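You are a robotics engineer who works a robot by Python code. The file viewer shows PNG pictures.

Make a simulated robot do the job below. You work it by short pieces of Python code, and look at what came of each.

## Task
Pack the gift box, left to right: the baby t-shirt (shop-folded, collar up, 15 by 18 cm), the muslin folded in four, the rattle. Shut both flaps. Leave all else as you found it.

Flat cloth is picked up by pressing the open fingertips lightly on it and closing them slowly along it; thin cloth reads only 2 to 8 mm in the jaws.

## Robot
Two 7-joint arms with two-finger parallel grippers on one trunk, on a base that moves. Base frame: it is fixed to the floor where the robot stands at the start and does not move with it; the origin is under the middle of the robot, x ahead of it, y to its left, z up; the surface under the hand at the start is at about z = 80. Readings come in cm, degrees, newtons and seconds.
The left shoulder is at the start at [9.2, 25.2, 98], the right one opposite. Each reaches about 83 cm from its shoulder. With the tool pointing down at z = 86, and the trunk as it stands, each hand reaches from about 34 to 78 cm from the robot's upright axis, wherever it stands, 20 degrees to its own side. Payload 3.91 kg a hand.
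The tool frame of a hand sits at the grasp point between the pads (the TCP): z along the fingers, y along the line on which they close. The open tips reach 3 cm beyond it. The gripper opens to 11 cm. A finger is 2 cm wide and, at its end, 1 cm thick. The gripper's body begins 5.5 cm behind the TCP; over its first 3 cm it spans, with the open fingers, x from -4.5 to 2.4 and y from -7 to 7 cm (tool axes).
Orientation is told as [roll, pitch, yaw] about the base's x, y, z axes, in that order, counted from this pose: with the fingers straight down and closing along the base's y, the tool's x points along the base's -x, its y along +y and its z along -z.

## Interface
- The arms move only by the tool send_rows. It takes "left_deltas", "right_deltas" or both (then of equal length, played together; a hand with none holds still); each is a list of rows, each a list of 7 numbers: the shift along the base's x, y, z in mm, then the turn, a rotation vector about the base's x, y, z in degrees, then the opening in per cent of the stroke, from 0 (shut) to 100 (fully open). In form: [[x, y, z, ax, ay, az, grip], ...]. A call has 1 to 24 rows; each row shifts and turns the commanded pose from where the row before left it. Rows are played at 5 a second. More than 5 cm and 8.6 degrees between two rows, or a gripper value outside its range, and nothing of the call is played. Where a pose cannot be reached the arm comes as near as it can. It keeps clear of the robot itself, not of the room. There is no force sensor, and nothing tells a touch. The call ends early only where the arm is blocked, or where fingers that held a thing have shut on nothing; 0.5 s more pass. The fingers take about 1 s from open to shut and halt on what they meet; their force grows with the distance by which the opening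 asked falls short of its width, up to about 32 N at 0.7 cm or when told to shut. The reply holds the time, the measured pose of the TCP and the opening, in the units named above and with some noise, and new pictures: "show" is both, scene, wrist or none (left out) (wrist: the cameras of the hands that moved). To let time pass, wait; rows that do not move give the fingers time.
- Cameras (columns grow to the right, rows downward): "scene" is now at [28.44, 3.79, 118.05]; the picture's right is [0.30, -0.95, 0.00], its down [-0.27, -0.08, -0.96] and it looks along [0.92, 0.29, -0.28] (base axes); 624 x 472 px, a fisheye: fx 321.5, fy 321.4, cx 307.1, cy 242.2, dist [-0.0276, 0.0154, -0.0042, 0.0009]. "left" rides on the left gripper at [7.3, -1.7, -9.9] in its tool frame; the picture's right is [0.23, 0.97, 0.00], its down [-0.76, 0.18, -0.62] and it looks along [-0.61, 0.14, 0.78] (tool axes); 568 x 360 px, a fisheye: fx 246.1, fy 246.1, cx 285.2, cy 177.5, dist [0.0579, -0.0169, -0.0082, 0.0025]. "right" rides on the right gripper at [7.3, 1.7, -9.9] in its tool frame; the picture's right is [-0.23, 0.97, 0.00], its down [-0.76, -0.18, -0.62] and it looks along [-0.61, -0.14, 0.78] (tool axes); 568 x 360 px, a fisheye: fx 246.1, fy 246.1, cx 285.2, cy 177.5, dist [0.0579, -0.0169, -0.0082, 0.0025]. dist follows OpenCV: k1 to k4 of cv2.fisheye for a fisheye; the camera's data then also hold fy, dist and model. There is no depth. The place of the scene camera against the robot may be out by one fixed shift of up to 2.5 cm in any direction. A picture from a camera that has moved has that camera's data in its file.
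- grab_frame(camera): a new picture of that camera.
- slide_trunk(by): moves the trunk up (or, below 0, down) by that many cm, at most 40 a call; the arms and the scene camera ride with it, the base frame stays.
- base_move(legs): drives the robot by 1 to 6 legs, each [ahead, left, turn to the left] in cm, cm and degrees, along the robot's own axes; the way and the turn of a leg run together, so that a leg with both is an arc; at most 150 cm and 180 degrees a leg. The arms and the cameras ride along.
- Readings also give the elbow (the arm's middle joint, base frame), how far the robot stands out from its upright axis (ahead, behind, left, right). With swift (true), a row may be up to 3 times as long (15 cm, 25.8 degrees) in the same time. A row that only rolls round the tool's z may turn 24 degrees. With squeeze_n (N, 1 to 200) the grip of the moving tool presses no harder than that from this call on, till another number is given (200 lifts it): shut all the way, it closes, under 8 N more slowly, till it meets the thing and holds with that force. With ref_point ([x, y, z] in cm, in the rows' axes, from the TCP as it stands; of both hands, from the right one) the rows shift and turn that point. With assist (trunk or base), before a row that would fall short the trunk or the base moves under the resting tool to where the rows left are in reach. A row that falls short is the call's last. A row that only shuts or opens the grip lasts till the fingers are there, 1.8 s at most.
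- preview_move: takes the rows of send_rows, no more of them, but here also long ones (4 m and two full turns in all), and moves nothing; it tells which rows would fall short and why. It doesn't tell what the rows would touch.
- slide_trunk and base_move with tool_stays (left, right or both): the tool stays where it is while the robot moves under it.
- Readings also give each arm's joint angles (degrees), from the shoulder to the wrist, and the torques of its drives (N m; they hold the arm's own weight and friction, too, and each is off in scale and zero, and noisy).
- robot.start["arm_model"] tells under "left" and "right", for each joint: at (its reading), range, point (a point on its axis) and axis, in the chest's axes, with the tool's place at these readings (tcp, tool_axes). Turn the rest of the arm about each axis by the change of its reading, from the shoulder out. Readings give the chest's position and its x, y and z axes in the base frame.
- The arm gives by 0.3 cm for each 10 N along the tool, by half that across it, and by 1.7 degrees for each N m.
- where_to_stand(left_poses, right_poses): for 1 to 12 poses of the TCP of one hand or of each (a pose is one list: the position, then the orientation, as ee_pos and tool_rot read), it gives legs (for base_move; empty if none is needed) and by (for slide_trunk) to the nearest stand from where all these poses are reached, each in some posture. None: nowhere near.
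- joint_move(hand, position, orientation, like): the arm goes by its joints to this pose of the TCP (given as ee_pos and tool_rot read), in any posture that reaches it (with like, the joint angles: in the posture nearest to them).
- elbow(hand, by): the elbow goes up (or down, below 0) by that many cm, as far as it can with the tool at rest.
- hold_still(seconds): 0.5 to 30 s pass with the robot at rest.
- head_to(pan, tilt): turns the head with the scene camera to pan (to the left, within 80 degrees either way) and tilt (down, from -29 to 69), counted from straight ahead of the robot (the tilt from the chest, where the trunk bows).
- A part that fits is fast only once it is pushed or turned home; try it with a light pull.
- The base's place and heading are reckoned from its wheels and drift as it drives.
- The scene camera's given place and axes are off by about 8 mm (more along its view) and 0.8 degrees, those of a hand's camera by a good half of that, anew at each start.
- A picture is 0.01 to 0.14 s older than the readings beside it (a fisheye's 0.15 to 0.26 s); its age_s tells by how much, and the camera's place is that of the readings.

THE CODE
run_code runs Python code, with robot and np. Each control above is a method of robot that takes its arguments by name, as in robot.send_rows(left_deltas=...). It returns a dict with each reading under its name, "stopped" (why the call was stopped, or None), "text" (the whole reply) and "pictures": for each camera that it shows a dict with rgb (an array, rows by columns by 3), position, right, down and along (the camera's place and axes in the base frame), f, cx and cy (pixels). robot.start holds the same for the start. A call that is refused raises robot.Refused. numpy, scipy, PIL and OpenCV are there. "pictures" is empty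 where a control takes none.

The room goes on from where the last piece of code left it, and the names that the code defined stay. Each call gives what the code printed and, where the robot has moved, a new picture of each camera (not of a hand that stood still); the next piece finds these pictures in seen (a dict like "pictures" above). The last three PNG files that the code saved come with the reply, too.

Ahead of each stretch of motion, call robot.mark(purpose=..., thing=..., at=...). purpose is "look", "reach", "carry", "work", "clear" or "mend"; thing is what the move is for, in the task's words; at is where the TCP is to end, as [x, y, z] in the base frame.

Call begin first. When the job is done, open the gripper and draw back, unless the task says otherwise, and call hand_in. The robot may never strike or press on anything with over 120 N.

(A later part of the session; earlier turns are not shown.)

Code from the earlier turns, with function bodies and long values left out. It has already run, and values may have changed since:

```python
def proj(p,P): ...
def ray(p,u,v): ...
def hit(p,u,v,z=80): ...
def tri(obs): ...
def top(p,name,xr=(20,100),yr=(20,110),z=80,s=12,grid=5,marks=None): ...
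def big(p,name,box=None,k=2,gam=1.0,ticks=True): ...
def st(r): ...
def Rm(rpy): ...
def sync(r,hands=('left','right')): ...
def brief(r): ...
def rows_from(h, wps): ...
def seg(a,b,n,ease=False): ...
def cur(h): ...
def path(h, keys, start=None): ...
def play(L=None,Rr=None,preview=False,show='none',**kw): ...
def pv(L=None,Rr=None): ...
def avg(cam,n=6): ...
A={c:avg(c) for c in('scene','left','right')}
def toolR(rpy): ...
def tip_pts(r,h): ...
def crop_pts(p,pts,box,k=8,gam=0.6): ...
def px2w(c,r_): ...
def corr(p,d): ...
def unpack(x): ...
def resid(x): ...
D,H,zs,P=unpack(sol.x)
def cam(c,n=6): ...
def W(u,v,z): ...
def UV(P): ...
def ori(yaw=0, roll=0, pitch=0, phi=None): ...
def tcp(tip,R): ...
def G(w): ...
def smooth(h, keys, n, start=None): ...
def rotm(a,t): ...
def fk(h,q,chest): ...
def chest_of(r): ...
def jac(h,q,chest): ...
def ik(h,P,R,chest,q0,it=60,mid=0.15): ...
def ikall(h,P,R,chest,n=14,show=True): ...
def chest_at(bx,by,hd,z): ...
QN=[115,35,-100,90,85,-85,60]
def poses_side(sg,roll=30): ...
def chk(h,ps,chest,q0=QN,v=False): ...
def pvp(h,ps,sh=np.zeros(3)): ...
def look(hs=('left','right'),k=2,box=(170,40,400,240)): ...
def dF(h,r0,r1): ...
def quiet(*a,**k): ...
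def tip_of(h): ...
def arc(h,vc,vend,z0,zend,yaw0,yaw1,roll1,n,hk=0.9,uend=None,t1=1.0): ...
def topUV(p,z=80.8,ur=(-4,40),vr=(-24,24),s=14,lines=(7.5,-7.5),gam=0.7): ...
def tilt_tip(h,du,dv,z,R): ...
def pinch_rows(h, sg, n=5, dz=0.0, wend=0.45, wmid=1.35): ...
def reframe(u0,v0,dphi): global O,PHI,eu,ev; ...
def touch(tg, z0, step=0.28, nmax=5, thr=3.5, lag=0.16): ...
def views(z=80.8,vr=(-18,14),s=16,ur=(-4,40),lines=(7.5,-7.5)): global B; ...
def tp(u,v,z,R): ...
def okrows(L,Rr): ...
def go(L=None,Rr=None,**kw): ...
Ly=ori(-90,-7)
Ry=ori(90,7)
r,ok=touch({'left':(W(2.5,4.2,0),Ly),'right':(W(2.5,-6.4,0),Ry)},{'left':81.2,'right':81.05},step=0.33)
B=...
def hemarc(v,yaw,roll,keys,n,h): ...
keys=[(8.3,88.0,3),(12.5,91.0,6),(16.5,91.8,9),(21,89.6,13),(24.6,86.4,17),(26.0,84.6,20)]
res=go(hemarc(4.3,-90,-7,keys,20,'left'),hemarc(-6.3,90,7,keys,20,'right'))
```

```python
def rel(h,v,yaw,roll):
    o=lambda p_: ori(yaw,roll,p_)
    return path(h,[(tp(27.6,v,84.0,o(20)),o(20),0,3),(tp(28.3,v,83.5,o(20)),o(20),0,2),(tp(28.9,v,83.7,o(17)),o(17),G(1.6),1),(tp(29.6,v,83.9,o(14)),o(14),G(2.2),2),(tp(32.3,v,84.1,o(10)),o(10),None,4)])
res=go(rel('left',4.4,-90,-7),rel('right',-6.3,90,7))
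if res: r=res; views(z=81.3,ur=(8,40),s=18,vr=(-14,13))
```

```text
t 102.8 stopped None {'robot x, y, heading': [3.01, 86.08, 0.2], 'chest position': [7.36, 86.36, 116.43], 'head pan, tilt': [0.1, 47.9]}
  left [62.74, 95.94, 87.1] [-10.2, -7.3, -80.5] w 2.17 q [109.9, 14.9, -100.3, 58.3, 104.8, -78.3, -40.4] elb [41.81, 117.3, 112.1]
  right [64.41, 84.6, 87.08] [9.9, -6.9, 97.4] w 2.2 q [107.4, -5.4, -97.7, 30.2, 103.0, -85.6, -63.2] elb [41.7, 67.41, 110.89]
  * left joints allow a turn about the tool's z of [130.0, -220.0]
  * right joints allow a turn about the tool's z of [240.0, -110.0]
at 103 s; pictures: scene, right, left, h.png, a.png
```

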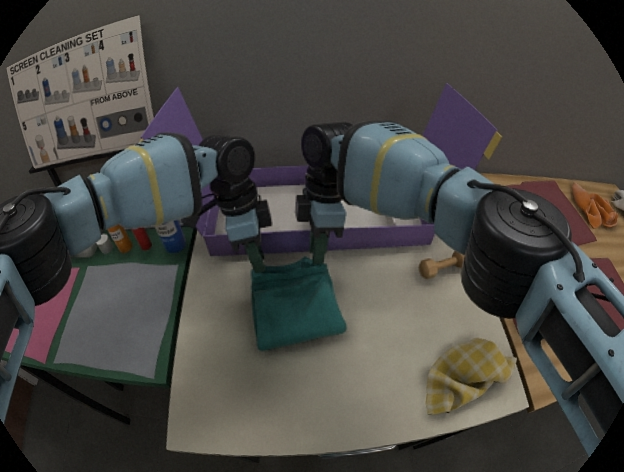

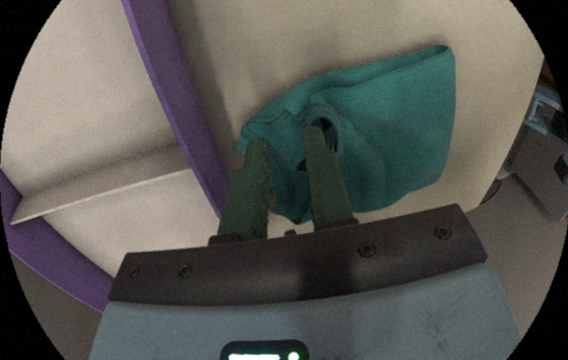

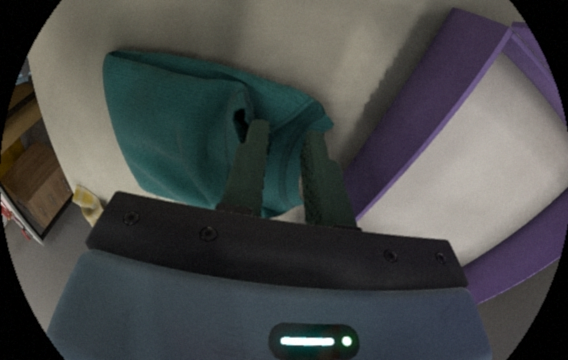

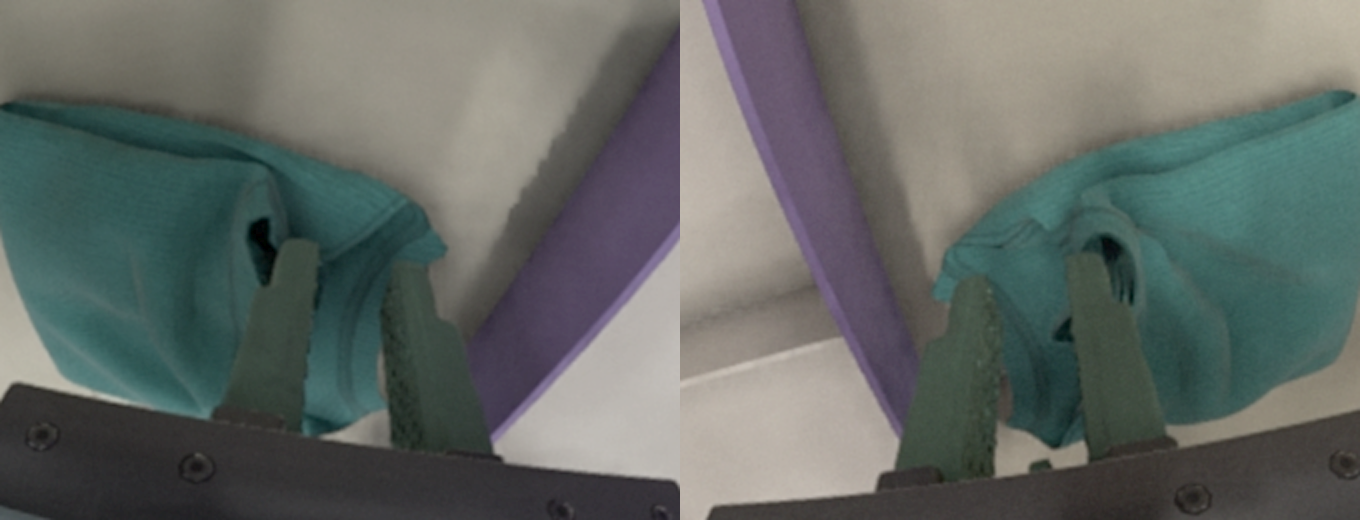

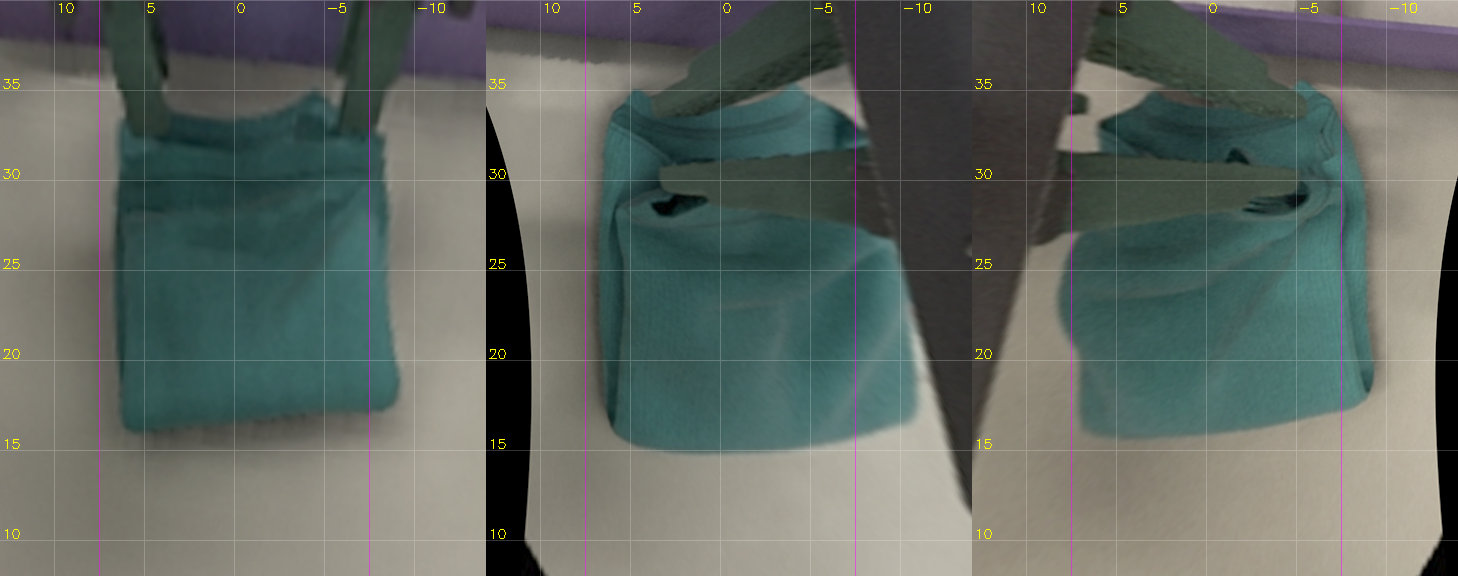

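```python
As=corr(A['scene'],D['scene'])
FL=hit(As,205,230,80.1); FR=hit(As,411.7,220,80.1); BL=hit(As,218,172.3,80.35); BR=hit(As,389.3,165.3,80.35)
print(FL,FR,BL,BR,np.linalg.norm(FL-FR))
def onplane(p,u,v,P0,P1):
    d=P1-P0; n=np.array([d[1],-d[0],0]); r_=ray(p,u,v); o=p['position']; return o+r_*((P0-o)@n)/(r_@n)
for nm,uv in dict(fl_top=(200,211.3),fr_top=(417.7,200.3),lflap=(145.3,118.3),rflap=(467.7,110),ltab=(142.3,123),ltab2=(154,146),rtab=(471.3,114),rtab2=(460,134.5)).items(): print(nm,onplane(As,*uv,FL,FR))
for nm,uv in dict(bl_top=(215.7,155.3),br_top=(390.7,148.3),lflap=(177.7,77.7),rflap=(425.3,71),d1=(296,156.7),d2=(361.3,155)).items(): print(nm,onplane(As,*uv,BL,BR))
```

```text
[ 67.93 107.38  80.1 ] [70.4  59.12 80.1 ] [ 90.34 108.56  80.35] [92.79 60.06 80.35] 48.326249751992385
fl_top [ 67.94 107.18  85.92]
fr_top [70.4  59.08 86.26]
lflap [ 67.65 112.83 109.46]
rflap [ 70.7   53.25 109.28]
ltab [ 67.6  113.7  108.63]
ltab2 [ 67.65 112.73 103.39]
rtab [ 70.75  52.18 108.52]
rtab2 [ 70.69  53.48 103.67]
bl_top [ 90.36 108.21  86.04]
br_top [92.76 60.54 86.13]
lflap [ 90.07 114.08 109.54]
rflap [ 93.06  54.56 109.55]
d1 [91.45 86.57 83.83]
d2 [92.35 68.7  83.86]
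at 103 s; pictures: none, as the robot has not moved
```

```python
robot.mark(purpose="clear",thing="the baby t-shirt's hem",at=tp(23,10,88,Ly).tolist())
Lp=smooth('left',[(tp(32,4.8,87.3,ori(-90,-7,5)),ori(-90,-7,5),G(2.2)),(tp(24,9,88.5,Ly),Ly,G(2.2))],8)
Rp=smooth('right',[(tp(32,-6.8,87.3,ori(90,7,5)),ori(90,7,5),G(2.2)),(tp(24,-11,88.5,Ry),Ry,G(2.2))],8)
res=go(Lp,Rp)
if res:
    r=res; views(z=81.3,ur=(8,40),s=18,vr=(-14,13)); big(B['scene'],'b.png',box=(230,240,370,370),k=7,gam=0.6)
```

```text
t 104.9 stopped None {'robot x, y, heading': [3.0, 86.07, 0.2], 'chest position': [7.36, 86.35, 116.45], 'head pan, tilt': [0.1, 47.9]}
  left [53.37, 99.21, 91.56] [-0.2, -7.4, -81.5] w 2.17 q [119.0, 34.1, -104.2, 100.9, 93.4, -70.6, -16.0] elb [38.21, 127.89, 116.9]
  right [56.42, 78.68, 91.54] [0.0, -7.0, 98.5] w 2.2 q [117.6, 23.6, -102.7, 88.2, 97.0, -72.7, -35.4] elb [40.91, 50.6, 116.39]
  * left joints allow a turn about the tool's z of [150.0, -190.0]
  * right joints allow a turn about the tool's z of [210.0, -130.0]
at 105 s; pictures: scene, right, left, h.png, a.png, b.png
```

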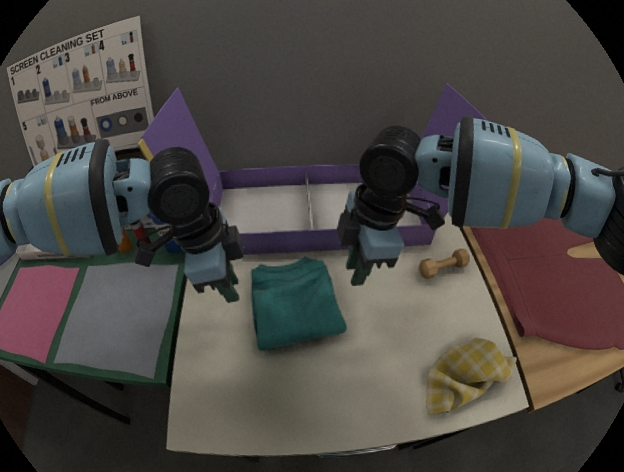

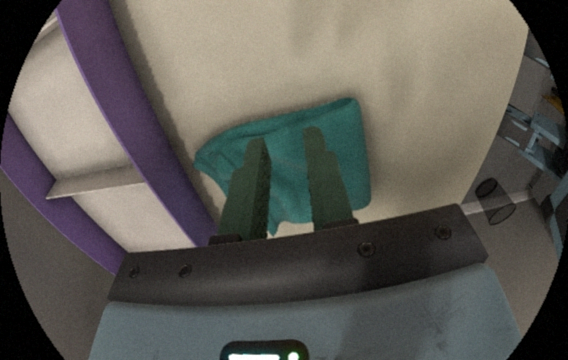

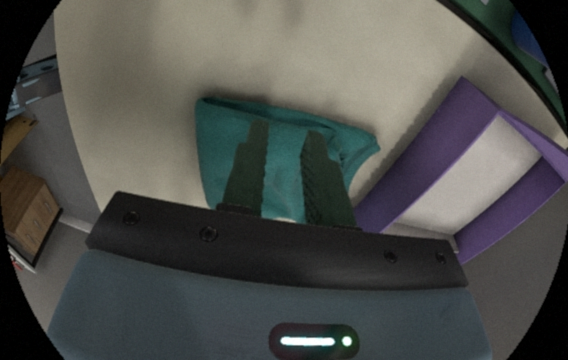

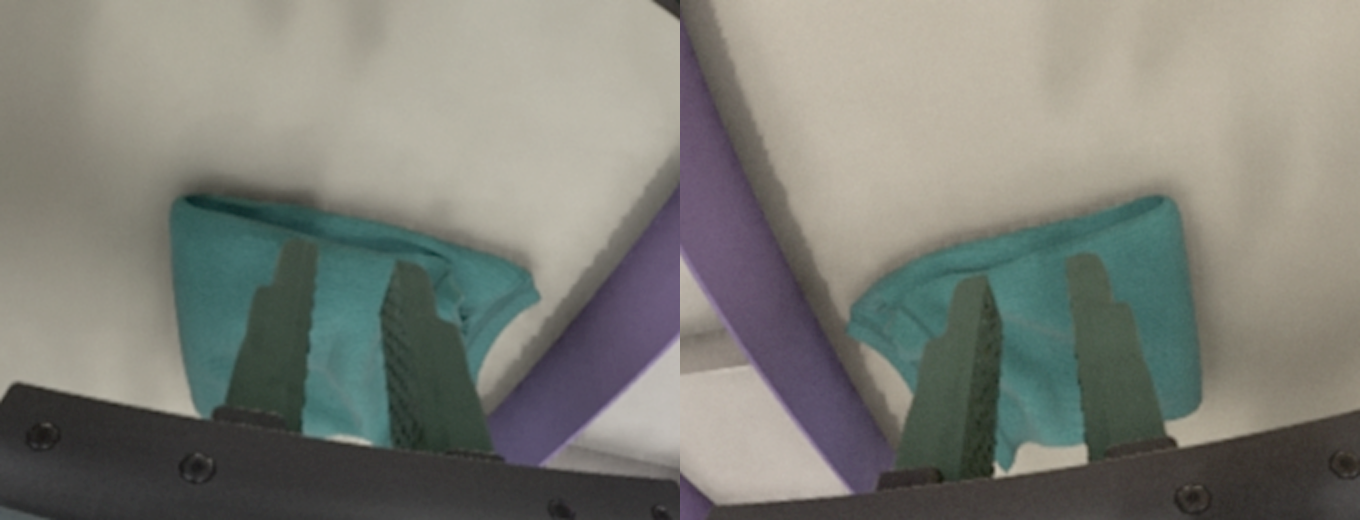

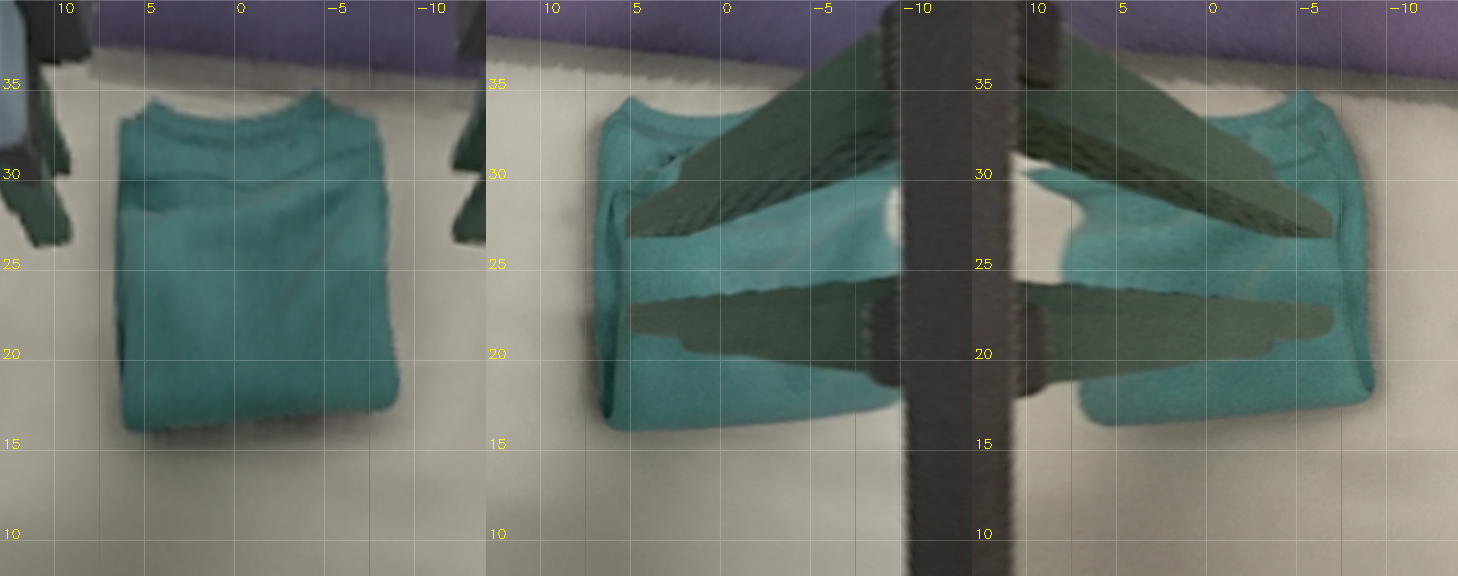

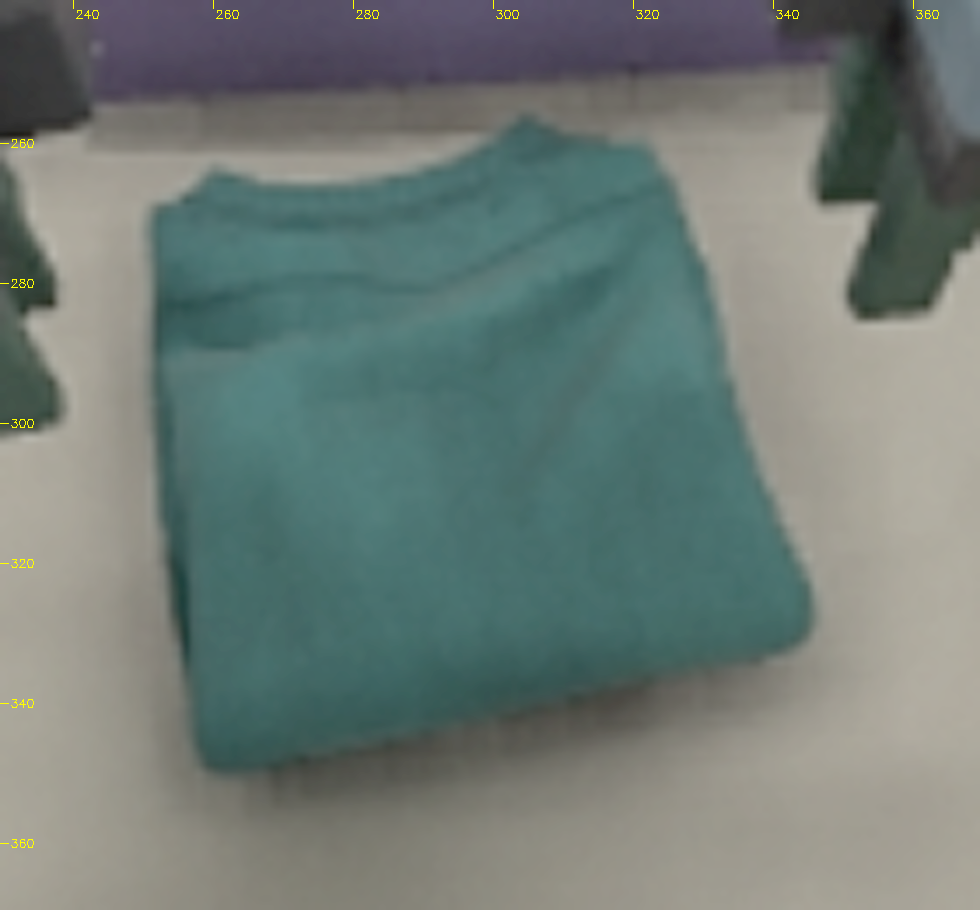

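```python
BX=np.array([67.93,107.3]); bphi=2.93; bu=np.array([np.cos(np.radians(bphi)),np.sin(np.radians(bphi))]); bs=np.array([bu[1],-bu[0]])
def Bp(a,s,z): return np.r_[BX+a*bu+s*bs,z]     # a: depth from the front wall, s: from the left wall
def boxpts(al=14,ar=14):
    P=[]
    for a in np.linspace(-1,22.4,10):
        for l in np.linspace(0,24.2,10):
            P.append(Bp(a,-l*np.sin(np.radians(al)),86.1+l*np.cos(np.radians(al)))); P.append(Bp(a,48.3+l*np.sin(np.radians(ar)),86.1+l*np.cos(np.radians(ar))))
    for s in np.linspace(0,48.3,40): P+= [Bp(0,s,86.1),Bp(22.4,s,86.1)]
    for a in np.linspace(0,22.4,18): P+= [Bp(a,21.8,83.9),Bp(a,39.7,83.9)]
    return np.array(P)
def segd(P,a,b):
    t=np.clip((P-a)@(b-a)/((b-a)@(b-a)),0,1); return np.linalg.norm(P-a-t[:,None]*(b-a),axis=1)
def boxd(Q,lo,hi): return np.linalg.norm(np.maximum(np.maximum(np.array(lo)-Q,Q-np.array(hi)),0),axis=1)
def clear(h,q,chest,P,w=1.0):
    T,Rt,pts,_=fk(h,q,chest); Q=(P-T)@Rt; sy=-1.7 if h=='left' else 1.7
    d=dict(up=segd(P,pts[1],pts[3]).min()-7,fore=segd(P,pts[3],pts[5]).min()-6,wrist=segd(P,pts[5],T-11*Rt[:,2]).min()-4.8,
           body=boxd(Q,(-4.5,-7,-11),(2.4,7,-5.5)).min(),cam=segd(Q,np.array([7.8,sy,-10.5]),np.array([3,0,-14.])).min()-2.2,fing=boxd(Q,(-1,-w/2-1.5,-5.5),(1,w/2+1.5,3)).min())
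    k=min(d,key=d.get); return k,round(d[k],1)
def oriB(yaw=0,roll=0,pitch=0): return ori(yaw,roll,pitch,phi=bphi)
def evalp(h,ps,c,P=None,q0=QN):
    P=boxpts() if P is None else P; q=q0; out=[]
    for P_,R_ in ps:
        q,e,ea,m=ik(h,P_,R_,c,q); out.append((int(m) if e<0.3 and ea<1 else -round(float(e),1),*clear(h,q,c,P)))
    return ' | '.join('%s %s %.1f'%o for o in out)
Rpk=ori(2,-15)
ps=[(tp(25.5,4.8,80.5,Rpk),Rpk),(tcp([57,91,101],oriB(0,10)),oriB(0,10)),(tcp(Bp(11.2,8,102),oriB(0,15)),oriB(0,15)),(tcp(Bp(11.2,5.5,95),oriB(0,20)),oriB(0,20)),(tcp(Bp(11.2,16.5,83),oriB(0,30)),oriB(0,30))]
for h,stand in(('left',(10.5,78.5,-15,116.4)),('left',(10.5,78.5,-25,116.4)),('left',(10.5,78.5,-15,108)),('left',(10.5,86,-30,116.4)),('right',(10.5,86,30,116.4)),('right',(10.5,93,20,116.4)),('right',(10.5,93,30,108))):
    print(h,stand,evalp(h,ps,chest_at(*stand)))
for poses in ([[95,90,100,0,0,0]],[[84,100,100,0,0,0]],[[84,90,100,0,0,0]]):
    print(poses,robot.where_to_stand(left_poses=poses)['text'],robot.where_to_stand(right_poses=poses)['text'])
print(robot.where_to_stand(left_poses=[[83,100,95,0,0,0]],right_poses=[[83,60,95,0,0,0]])['text'])
```

```text
left (10.5, 78.5, -15, 116.4) 18 body 9.0 | 20 fore 14.8 | 20 body 9.6 | 24 fing 5.8 | 24 fing 2.1
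left (10.5, 78.5, -25, 116.4) 11 body 9.0 | 14 up 11.5 | 17 body 9.6 | 21 fore 5.5 | 25 fing 2.1
left (10.5, 78.5, -15, 108) 9 body 9.0 | 10 up 11.5 | 11 fore 8.4 | 16 fore 4.6 | 19 fing 2.1
left (10.5, 86, -30, 116.4) 8 fore 7.4 | 17 up 9.9 | 16 fore 9.0 | 20 fore 4.6 | 23 fing 2.1
right (10.5, 86, 30, 116.4) 28 body 9.0 | 20 up 7.9 | 30 body 9.6 | 41 fing 5.8 | 58 fing 2.1
right (10.5, 93, 20, 116.4) 28 body 9.0 | 22 up 11.8 | 29 body 9.6 | 39 fing 5.8 | 53 fing 2.1
right (10.5, 93, 30, 108) 21 body 9.0 | 16 up 6.7 | 24 body 9.6 | 36 fing 5.8 | 51 fing 2.1
[[95, 90, 100, 0, 0, 0]] legs: [[7.5, -7.5, 0.0], [0.0, 0.0, -60.0]]
by: 0.0 legs: [[7.5, -7.5, 0.0], [0.0, 0.0, 90.0]]
by: 0.0
[[84, 100, 100, 0, 0, 0]] legs: [[7.5, -7.5, 0.0], [0.0, 0.0, -60.0]]
by: 0.0 legs: [[7.5, -7.5, 0.0], [0.0, 0.0, 90.0]]
by: 0.0
[[84, 90, 100, 0, 0, 0]] legs: [[7.5, -7.5, 0.0], [0.0, 0.0, -60.0]]
by: 0.0 legs: [[7.5, -7.5, 0.0], [0.0, 0.0, 60.0]]
by: 0.0
legs: None
by: None
at 105 s; pictures: scene
```

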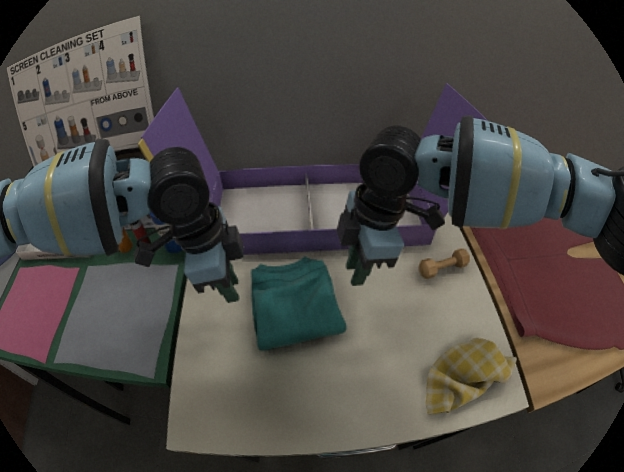

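```python
Rpk=ori(2,-12.6)
Lp=smooth('left',[(tp(25.3,5.2,87,Rpk),Rpk,G(4.5))],14)
Rp=smooth('right',[([44,63,97],ori(30),G(3.5))],14)
robot.mark(purpose="reach",thing="the folded baby t-shirt's left edge",at=tp(25.3,5,81.2,Rpk).tolist())
res=go(Lp,Rp)
if res:
    r=robot.base_move(legs=[[7.3,-7.5,-16]],tool_stays='left'); brief(r); sync(r)
    views(z=81.3,ur=(8,40),s=18,vr=(-14,13))
```

```text
t 108.1 stopped None {'robot x, y, heading': [3.0, 86.07, 0.2], 'chest position': [7.34, 86.35, 116.53], 'head pan, tilt': [0.1, 47.9]}
  left [55.12, 95.9, 89.89] [-12.5, 0.1, 10.2] w 4.35 q [117.1, 29.9, -105.4, 95.8, 94.0, -63.5, 74.4] elb [39.29, 125.71, 116.12]
  right [44.03, 62.93, 97.03] [0.0, -0.3, 38.5] w 3.4 q [130.6, 54.9, -107.8, 125.4, 94.5, -80.7, 30.3] elb [30.19, 35.62, 120.6]
  * left joints allow a turn about the tool's z of [240.0, -100.0]
  * right joints allow a turn about the tool's z of [140.0, -200.0]
t 110.8 stopped None {'robot x, y, heading': [9.38, 77.74, -15.6], 'chest position': [13.25, 76.82, 116.31], 'head pan, tilt': [0.1, 47.9]}
  left [54.97, 95.95, 89.97] [-12.9, 0.2, 10.2] w 4.35 q [122.5, 74.0, -112.4, 128.7, 84.4, -64.2, 80.4] elb [41.79, 127.4, 115.91]
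  right [42.05, 44.25, 97.06] [0.0, -0.3, 22.7] w 3.4 q [131.0, 55.0, -107.6, 125.5, 94.8, -80.9, 30.3] elb [21.3, 21.7, 120.49]
at 111 s; pictures: scene, right, left, h.png, a.png
```

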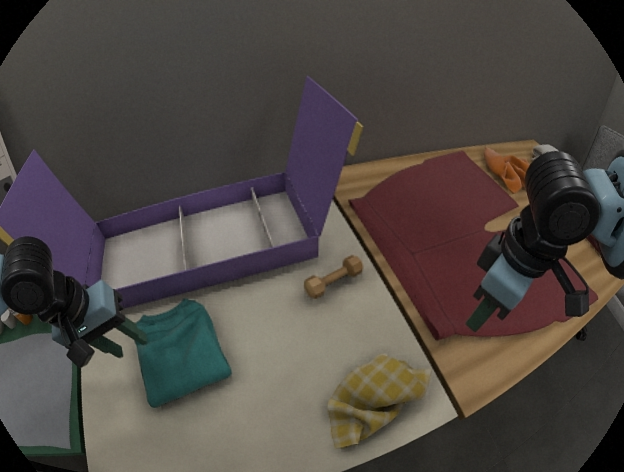

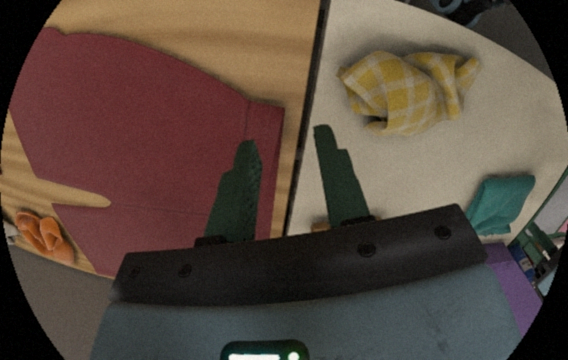

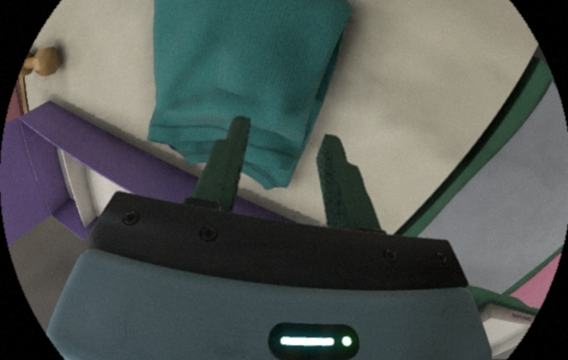

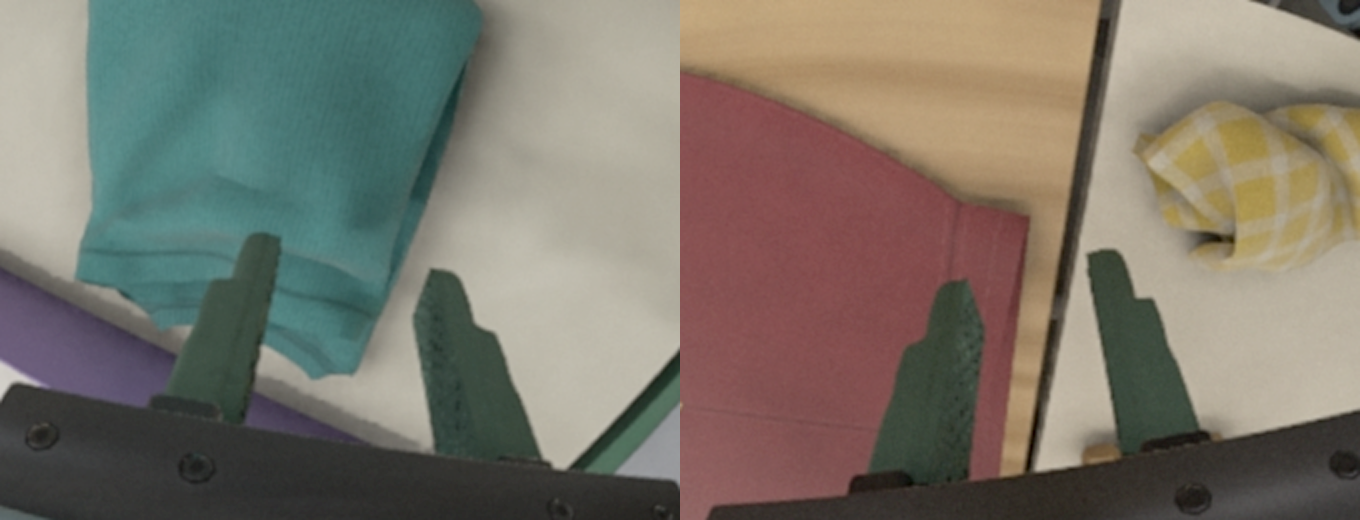

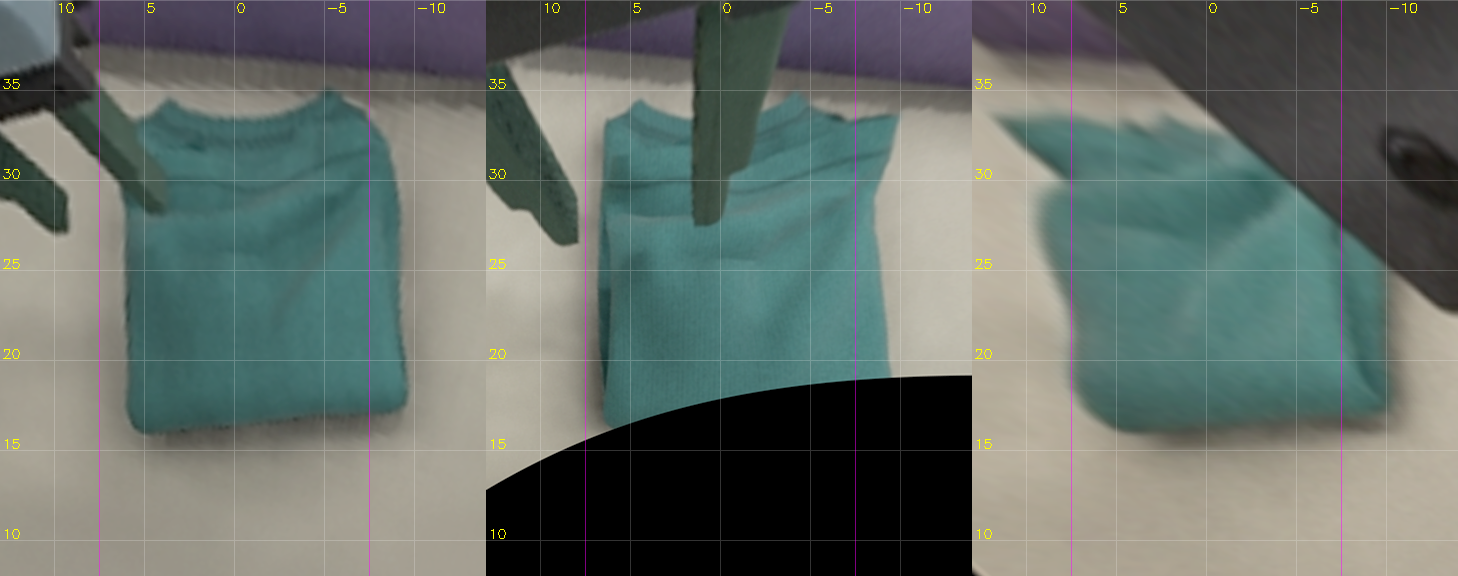

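```python
print(evalp('left',ps,chest_of(r),q0=r['left_joint angles'])); pvp('left',ps)
Rpk=ori(1,-12.6)
quiet(path('left',[(tp(25.2,5.0,83.0,Rpk),Rpk,G(4.5),4)]))
r,ok=touch({'left':(W(25.2,5.0,0),Rpk)},{'left':82.0},step=0.3,thr=3)
B=look(('left',),k=4,box=(190,40,400,230))
```

```text
20 body 9.0 | 23 fore 16.3 | 20 body 9.6 | 24 fing 5.8 | 25 fing 2.1
left every row is in reach
left 81.7 -0.01 [-0.5  0.2  1.6]
left 81.4 0.02 [-0.1 -0.   1.9]
left 81.1 0.04 [-0.3 -0.2  1.9]
left 80.8 0.25 [-0.9  0.8  7.1]
at 115 s; pictures: scene, left, h.png
```

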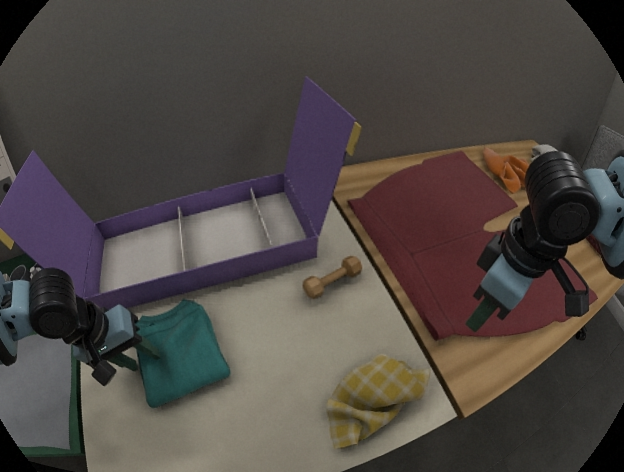

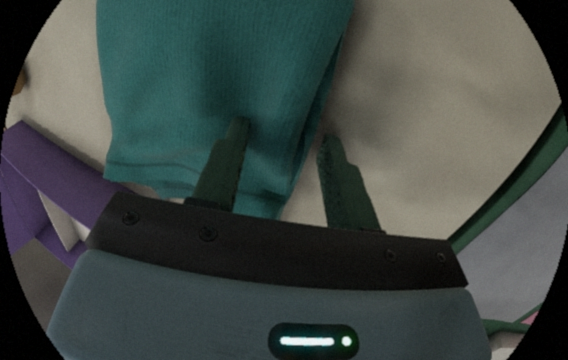

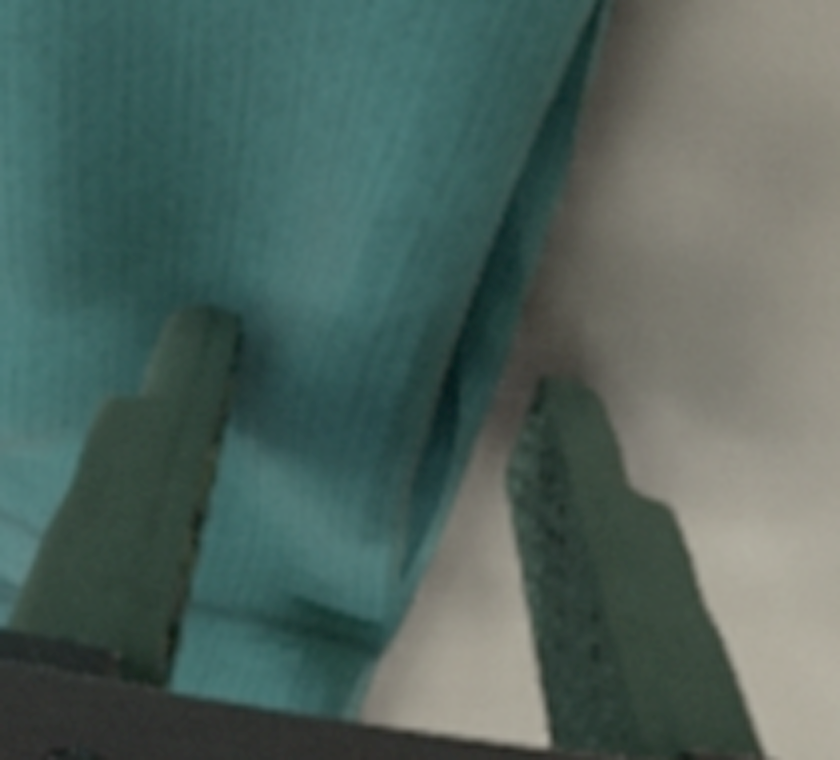

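```python
def scoop(h,ws,zin,ztab,u,vin,yaw,sg,wend=1.0):
    # sg=+1: the sweeping finger is on the +v side
    out=[]
    for w,zi in zip(ws,zin):
        we=max(w,wend); th=np.degrees(np.arcsin(min(0.5,(zi-ztab)/(we+0.8)))); R=ori(yaw,-sg*th)
        tip=W(u,vin,zi)+sg*R.apply([0,we/2,0]); out.append((tcp(tip,R),R,G(w)))
    return out
Lp=scoop('left',[4.0,3.5,3.0,2.5,2.1,1.7,1.35,0],[81.45,81.42,81.4,81.37,81.35,81.32,81.3,81.3],80.27,25.2,2.8,1,1,wend=1.2)
Lp+=[(Lp[-1][0]+[0,0,0.01],Lp[-1][1],0),(Lp[-1][0]+[0,0,0.02],Lp[-1][1],0)]
robot.mark(purpose="carry",thing="the folded baby t-shirt, turned collar up into the left compartment",at=tcp(Bp(11.2,16.5,83),oriB(0,30)).tolist())
res=go(Lp)
if res: r=res; B=look(('left',),k=4,box=(190,40,400,230)); big(cam('scene'),'b.png',box=(60,270,260,430),k=5,gam=0.6)
```

```text
t 116.6 stopped None {'robot x, y, heading': [9.37, 77.76, -15.5], 'chest position': [13.27, 76.82, 116.31], 'head pan, tilt': [0.1, 47.9]}
  left [55.24, 95.0, 83.73] [-30.2, 0.4, 9.3] w 0.78 q [108.7, 77.6, -113.3, 123.5, 84.1, -38.0, 67.2] elb [39.8, 128.71, 113.19]
  right [42.07, 44.26, 97.05] [0.0, -0.3, 22.7] w 3.4 q [131.0, 55.0, -107.6, 125.5, 94.8, -81.0, 30.3] elb [21.31, 21.81, 120.49]
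  * left joints allow a turn about the tool's z of [240.0, -100.0]
at 117 s; pictures: scene, left, h.png, b.png
```

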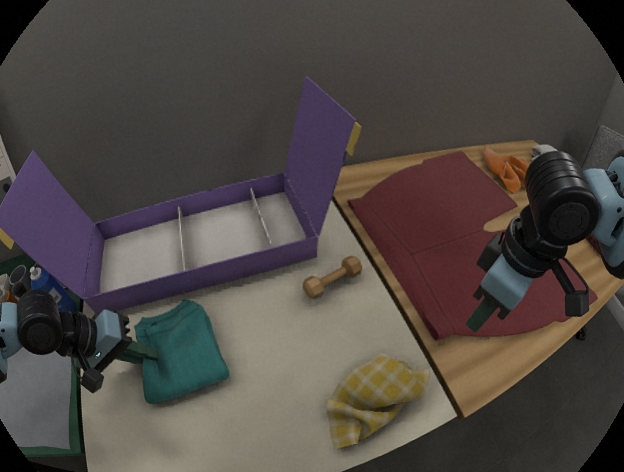

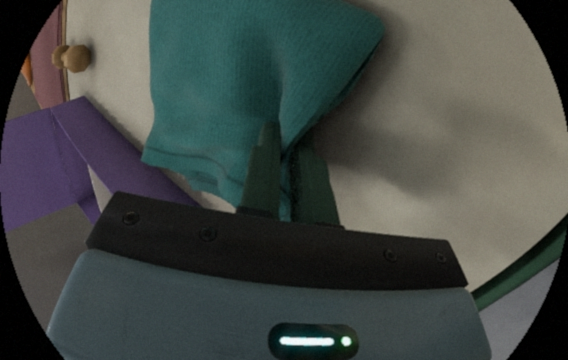

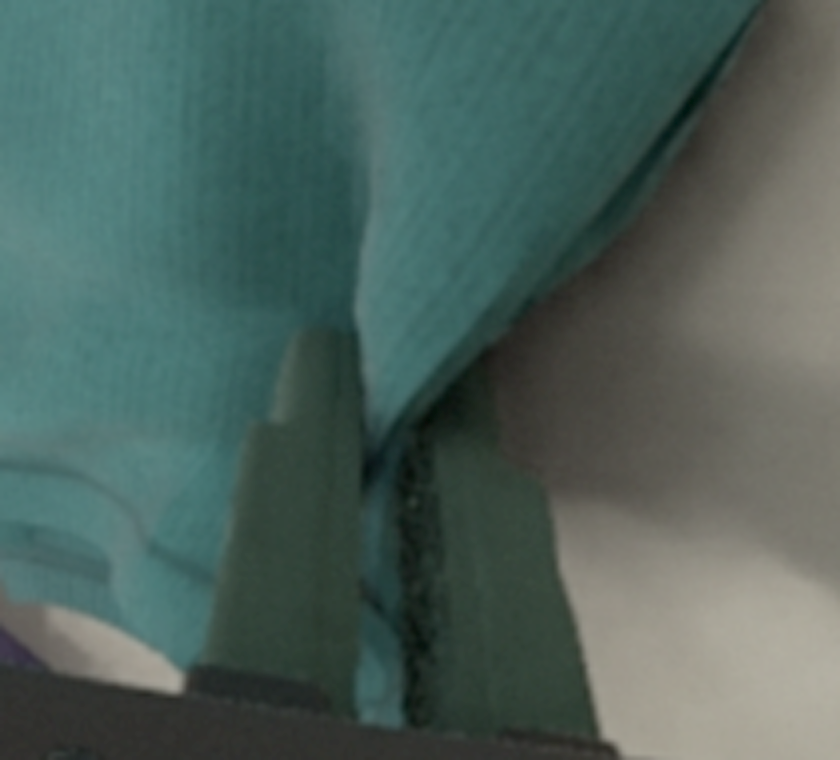

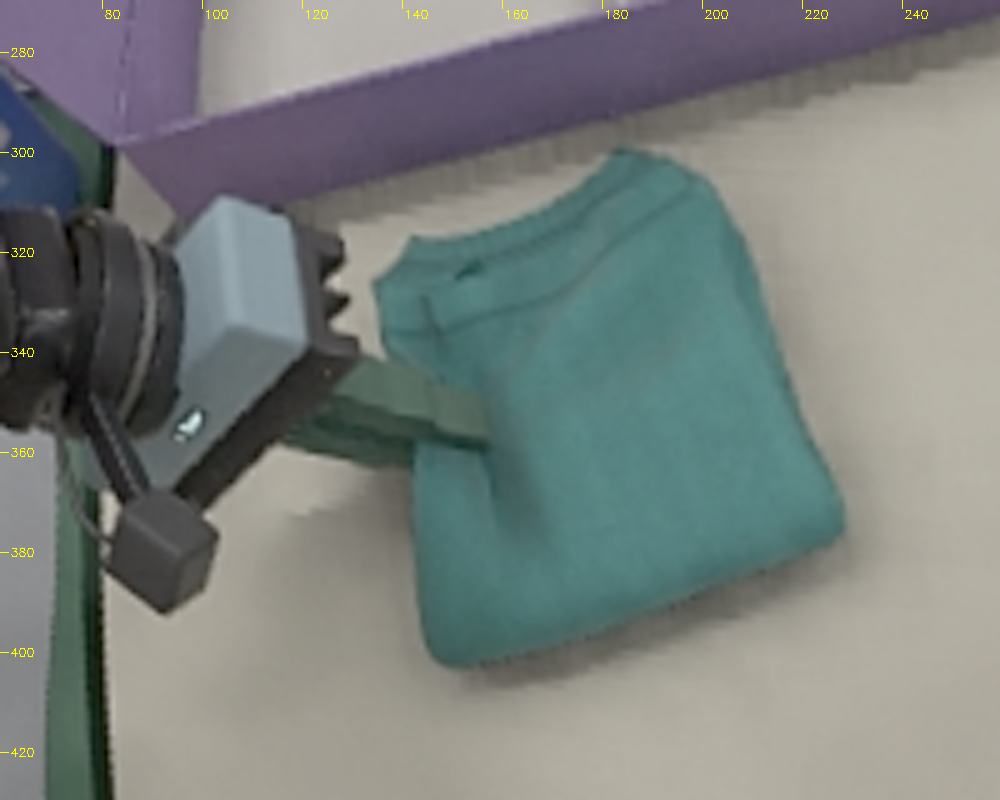

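```python
ks=[(25.2,2.6,84.5,-26,1),(25.2,-0.3,89.3,-17,0),(25.0,-4.5,93,-7,-2),(24.5,-6.5,97,0,-4)]
Lp=smooth('left',[(tp(u,v,z,ori(y,ro)),ori(y,ro),0) for u,v,z,ro,y in ks],16)
res=go(Lp)
if res: r=res; B=look(('left',),k=3,box=(140,0,420,240)); big(cam('scene'),'b.png',box=(60,190,300,430),k=4,gam=0.6); big(cam('right'),'c.png',box=(380,80,568,300),k=4,gam=0.6)
```

```text
t 122.8 stopped None {'robot x, y, heading': [9.37, 77.76, -15.5], 'chest position': [13.25, 76.81, 116.45], 'head pan, tilt': [0.1, 47.9]}
  left [56.16, 83.63, 100.04] [-0.2, -0.2, 4.4] w 0.75 q [132.3, 43.9, -104.6, 117.5, 99.9, -82.1, 91.5] elb [51.6, 114.02, 122.7]
  right [42.09, 44.25, 97.04] [0.0, -0.3, 22.7] w 3.4 q [130.8, 55.0, -107.7, 125.5, 94.6, -80.8, 30.3] elb [21.31, 21.81, 120.6]
  * left joints allow a turn about the tool's z of [260.0, -80.0]
at 124 s; pictures: scene, left, h.png, b.png, c.png
```

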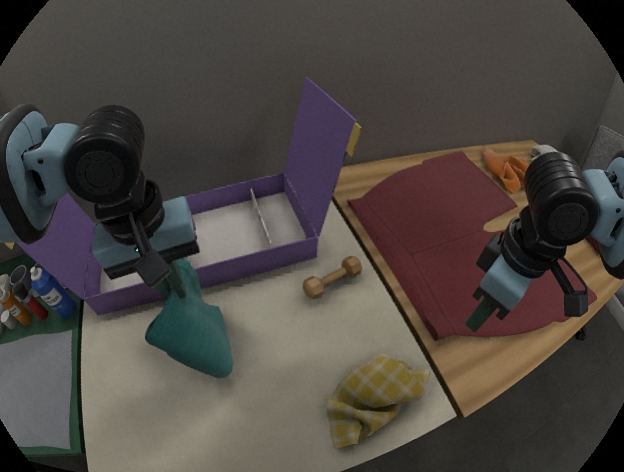

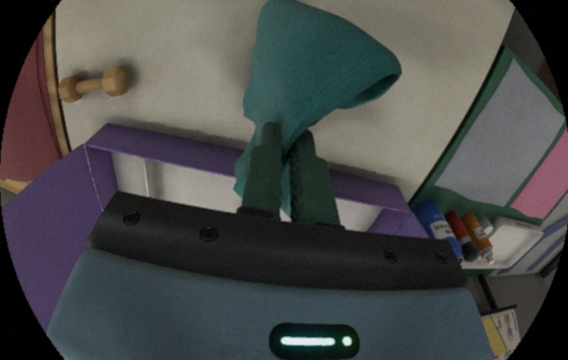

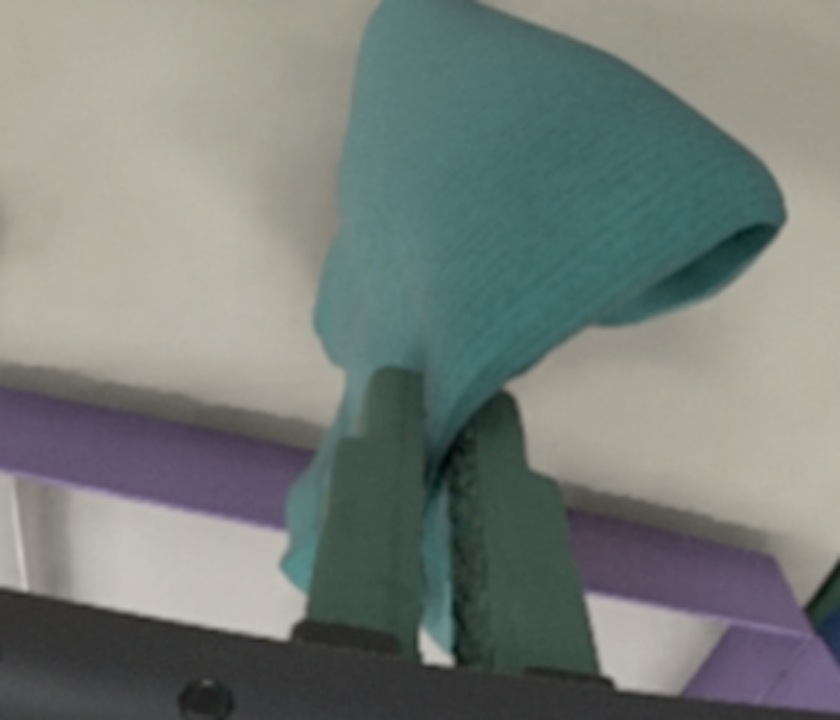

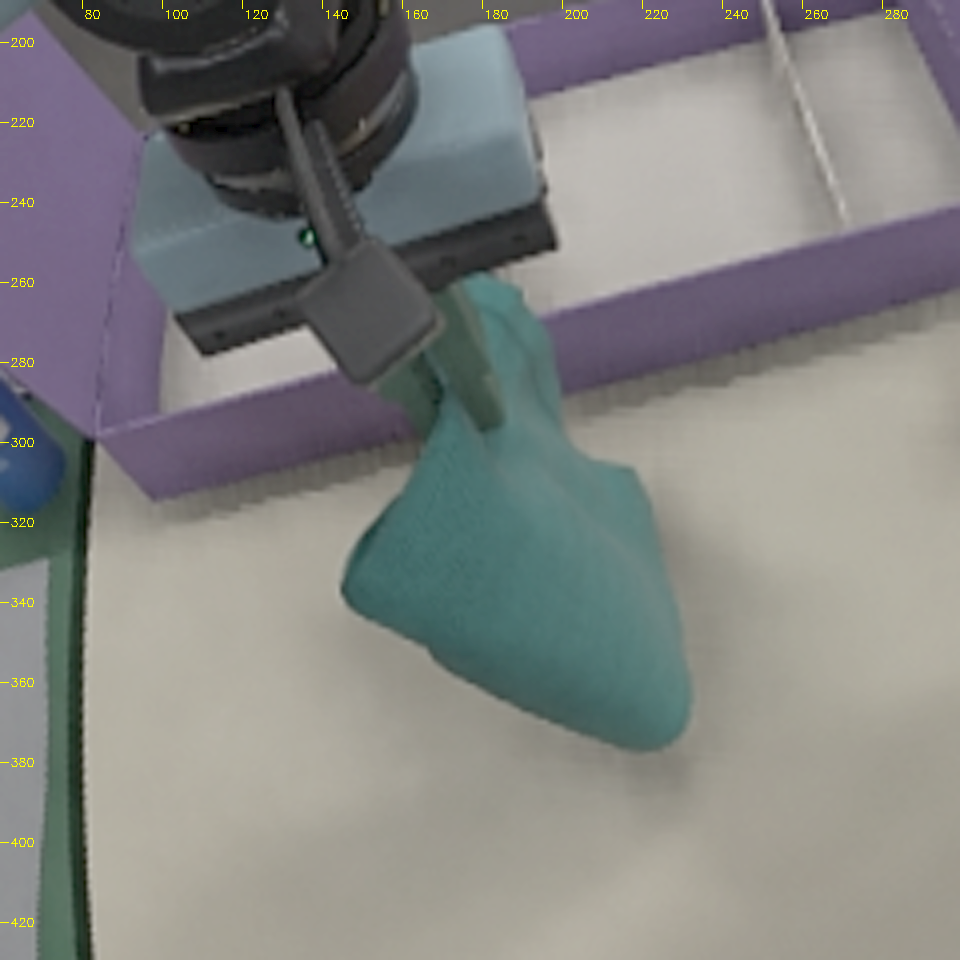

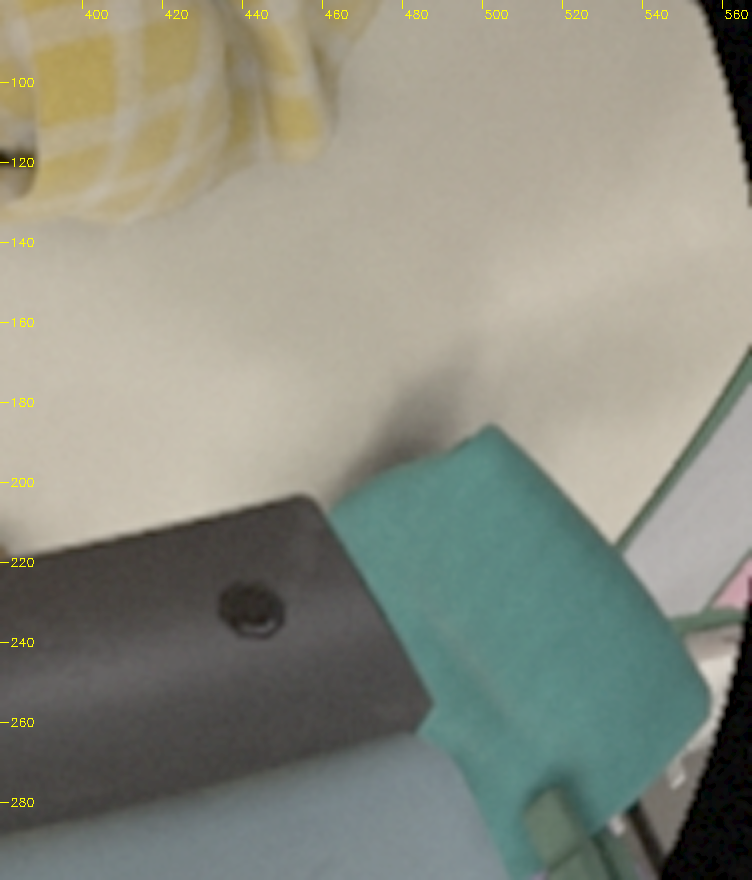

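```python
B={c:cam(c) for c in('scene','left','right')}
print('tip',tip_of('left'))
print('near bottom',tri([(B['scene'],223,374),(B['right'],502,187),(B['left'],274,0)]))
print('near top',tri([(B['scene'],146,337),(B['right'],556,255),(B['left'],401,71)]))
print('far bottom',tri([(B['scene'],217,307),(B['left'],246,106)]))
print('far top?',tri([(B['scene'],187,261),(B['left'],235,189)]))
top(B['scene'],'a.png',xr=(60,100),yr=(50,115),s=16,z=80.3,marks=[Bp(0,0,0),Bp(0,48.3,0),Bp(22.4,0,0),Bp(22.4,48.3,0),Bp(22.4,21.8,0),Bp(22.4,39.7,0)])
top(B['left'],'b.png',xr=(60,100),yr=(50,115),s=16,z=80.3,marks=[Bp(0,0,0),Bp(0,48.3,0),Bp(22.4,0,0),Bp(22.4,48.3,0),Bp(22.4,21.8,0),Bp(22.4,39.7,0)])
```

```text
tip [56.2  83.62 97.  ]
near bottom (array([48.62, 80.39, 84.37]), array([0.13, 0.2 , 0.23]))
near top (array([50.05, 87.69, 97.46]), array([0.34, 0.12, 0.41]))
far bottom (array([60.91, 80.08, 83.89]), array([0.47, 0.47]))
far top? (array([62.35, 81.54, 95.78]), array([0.1, 0.1]))
at 126 s; pictures: a.png, b.png
```

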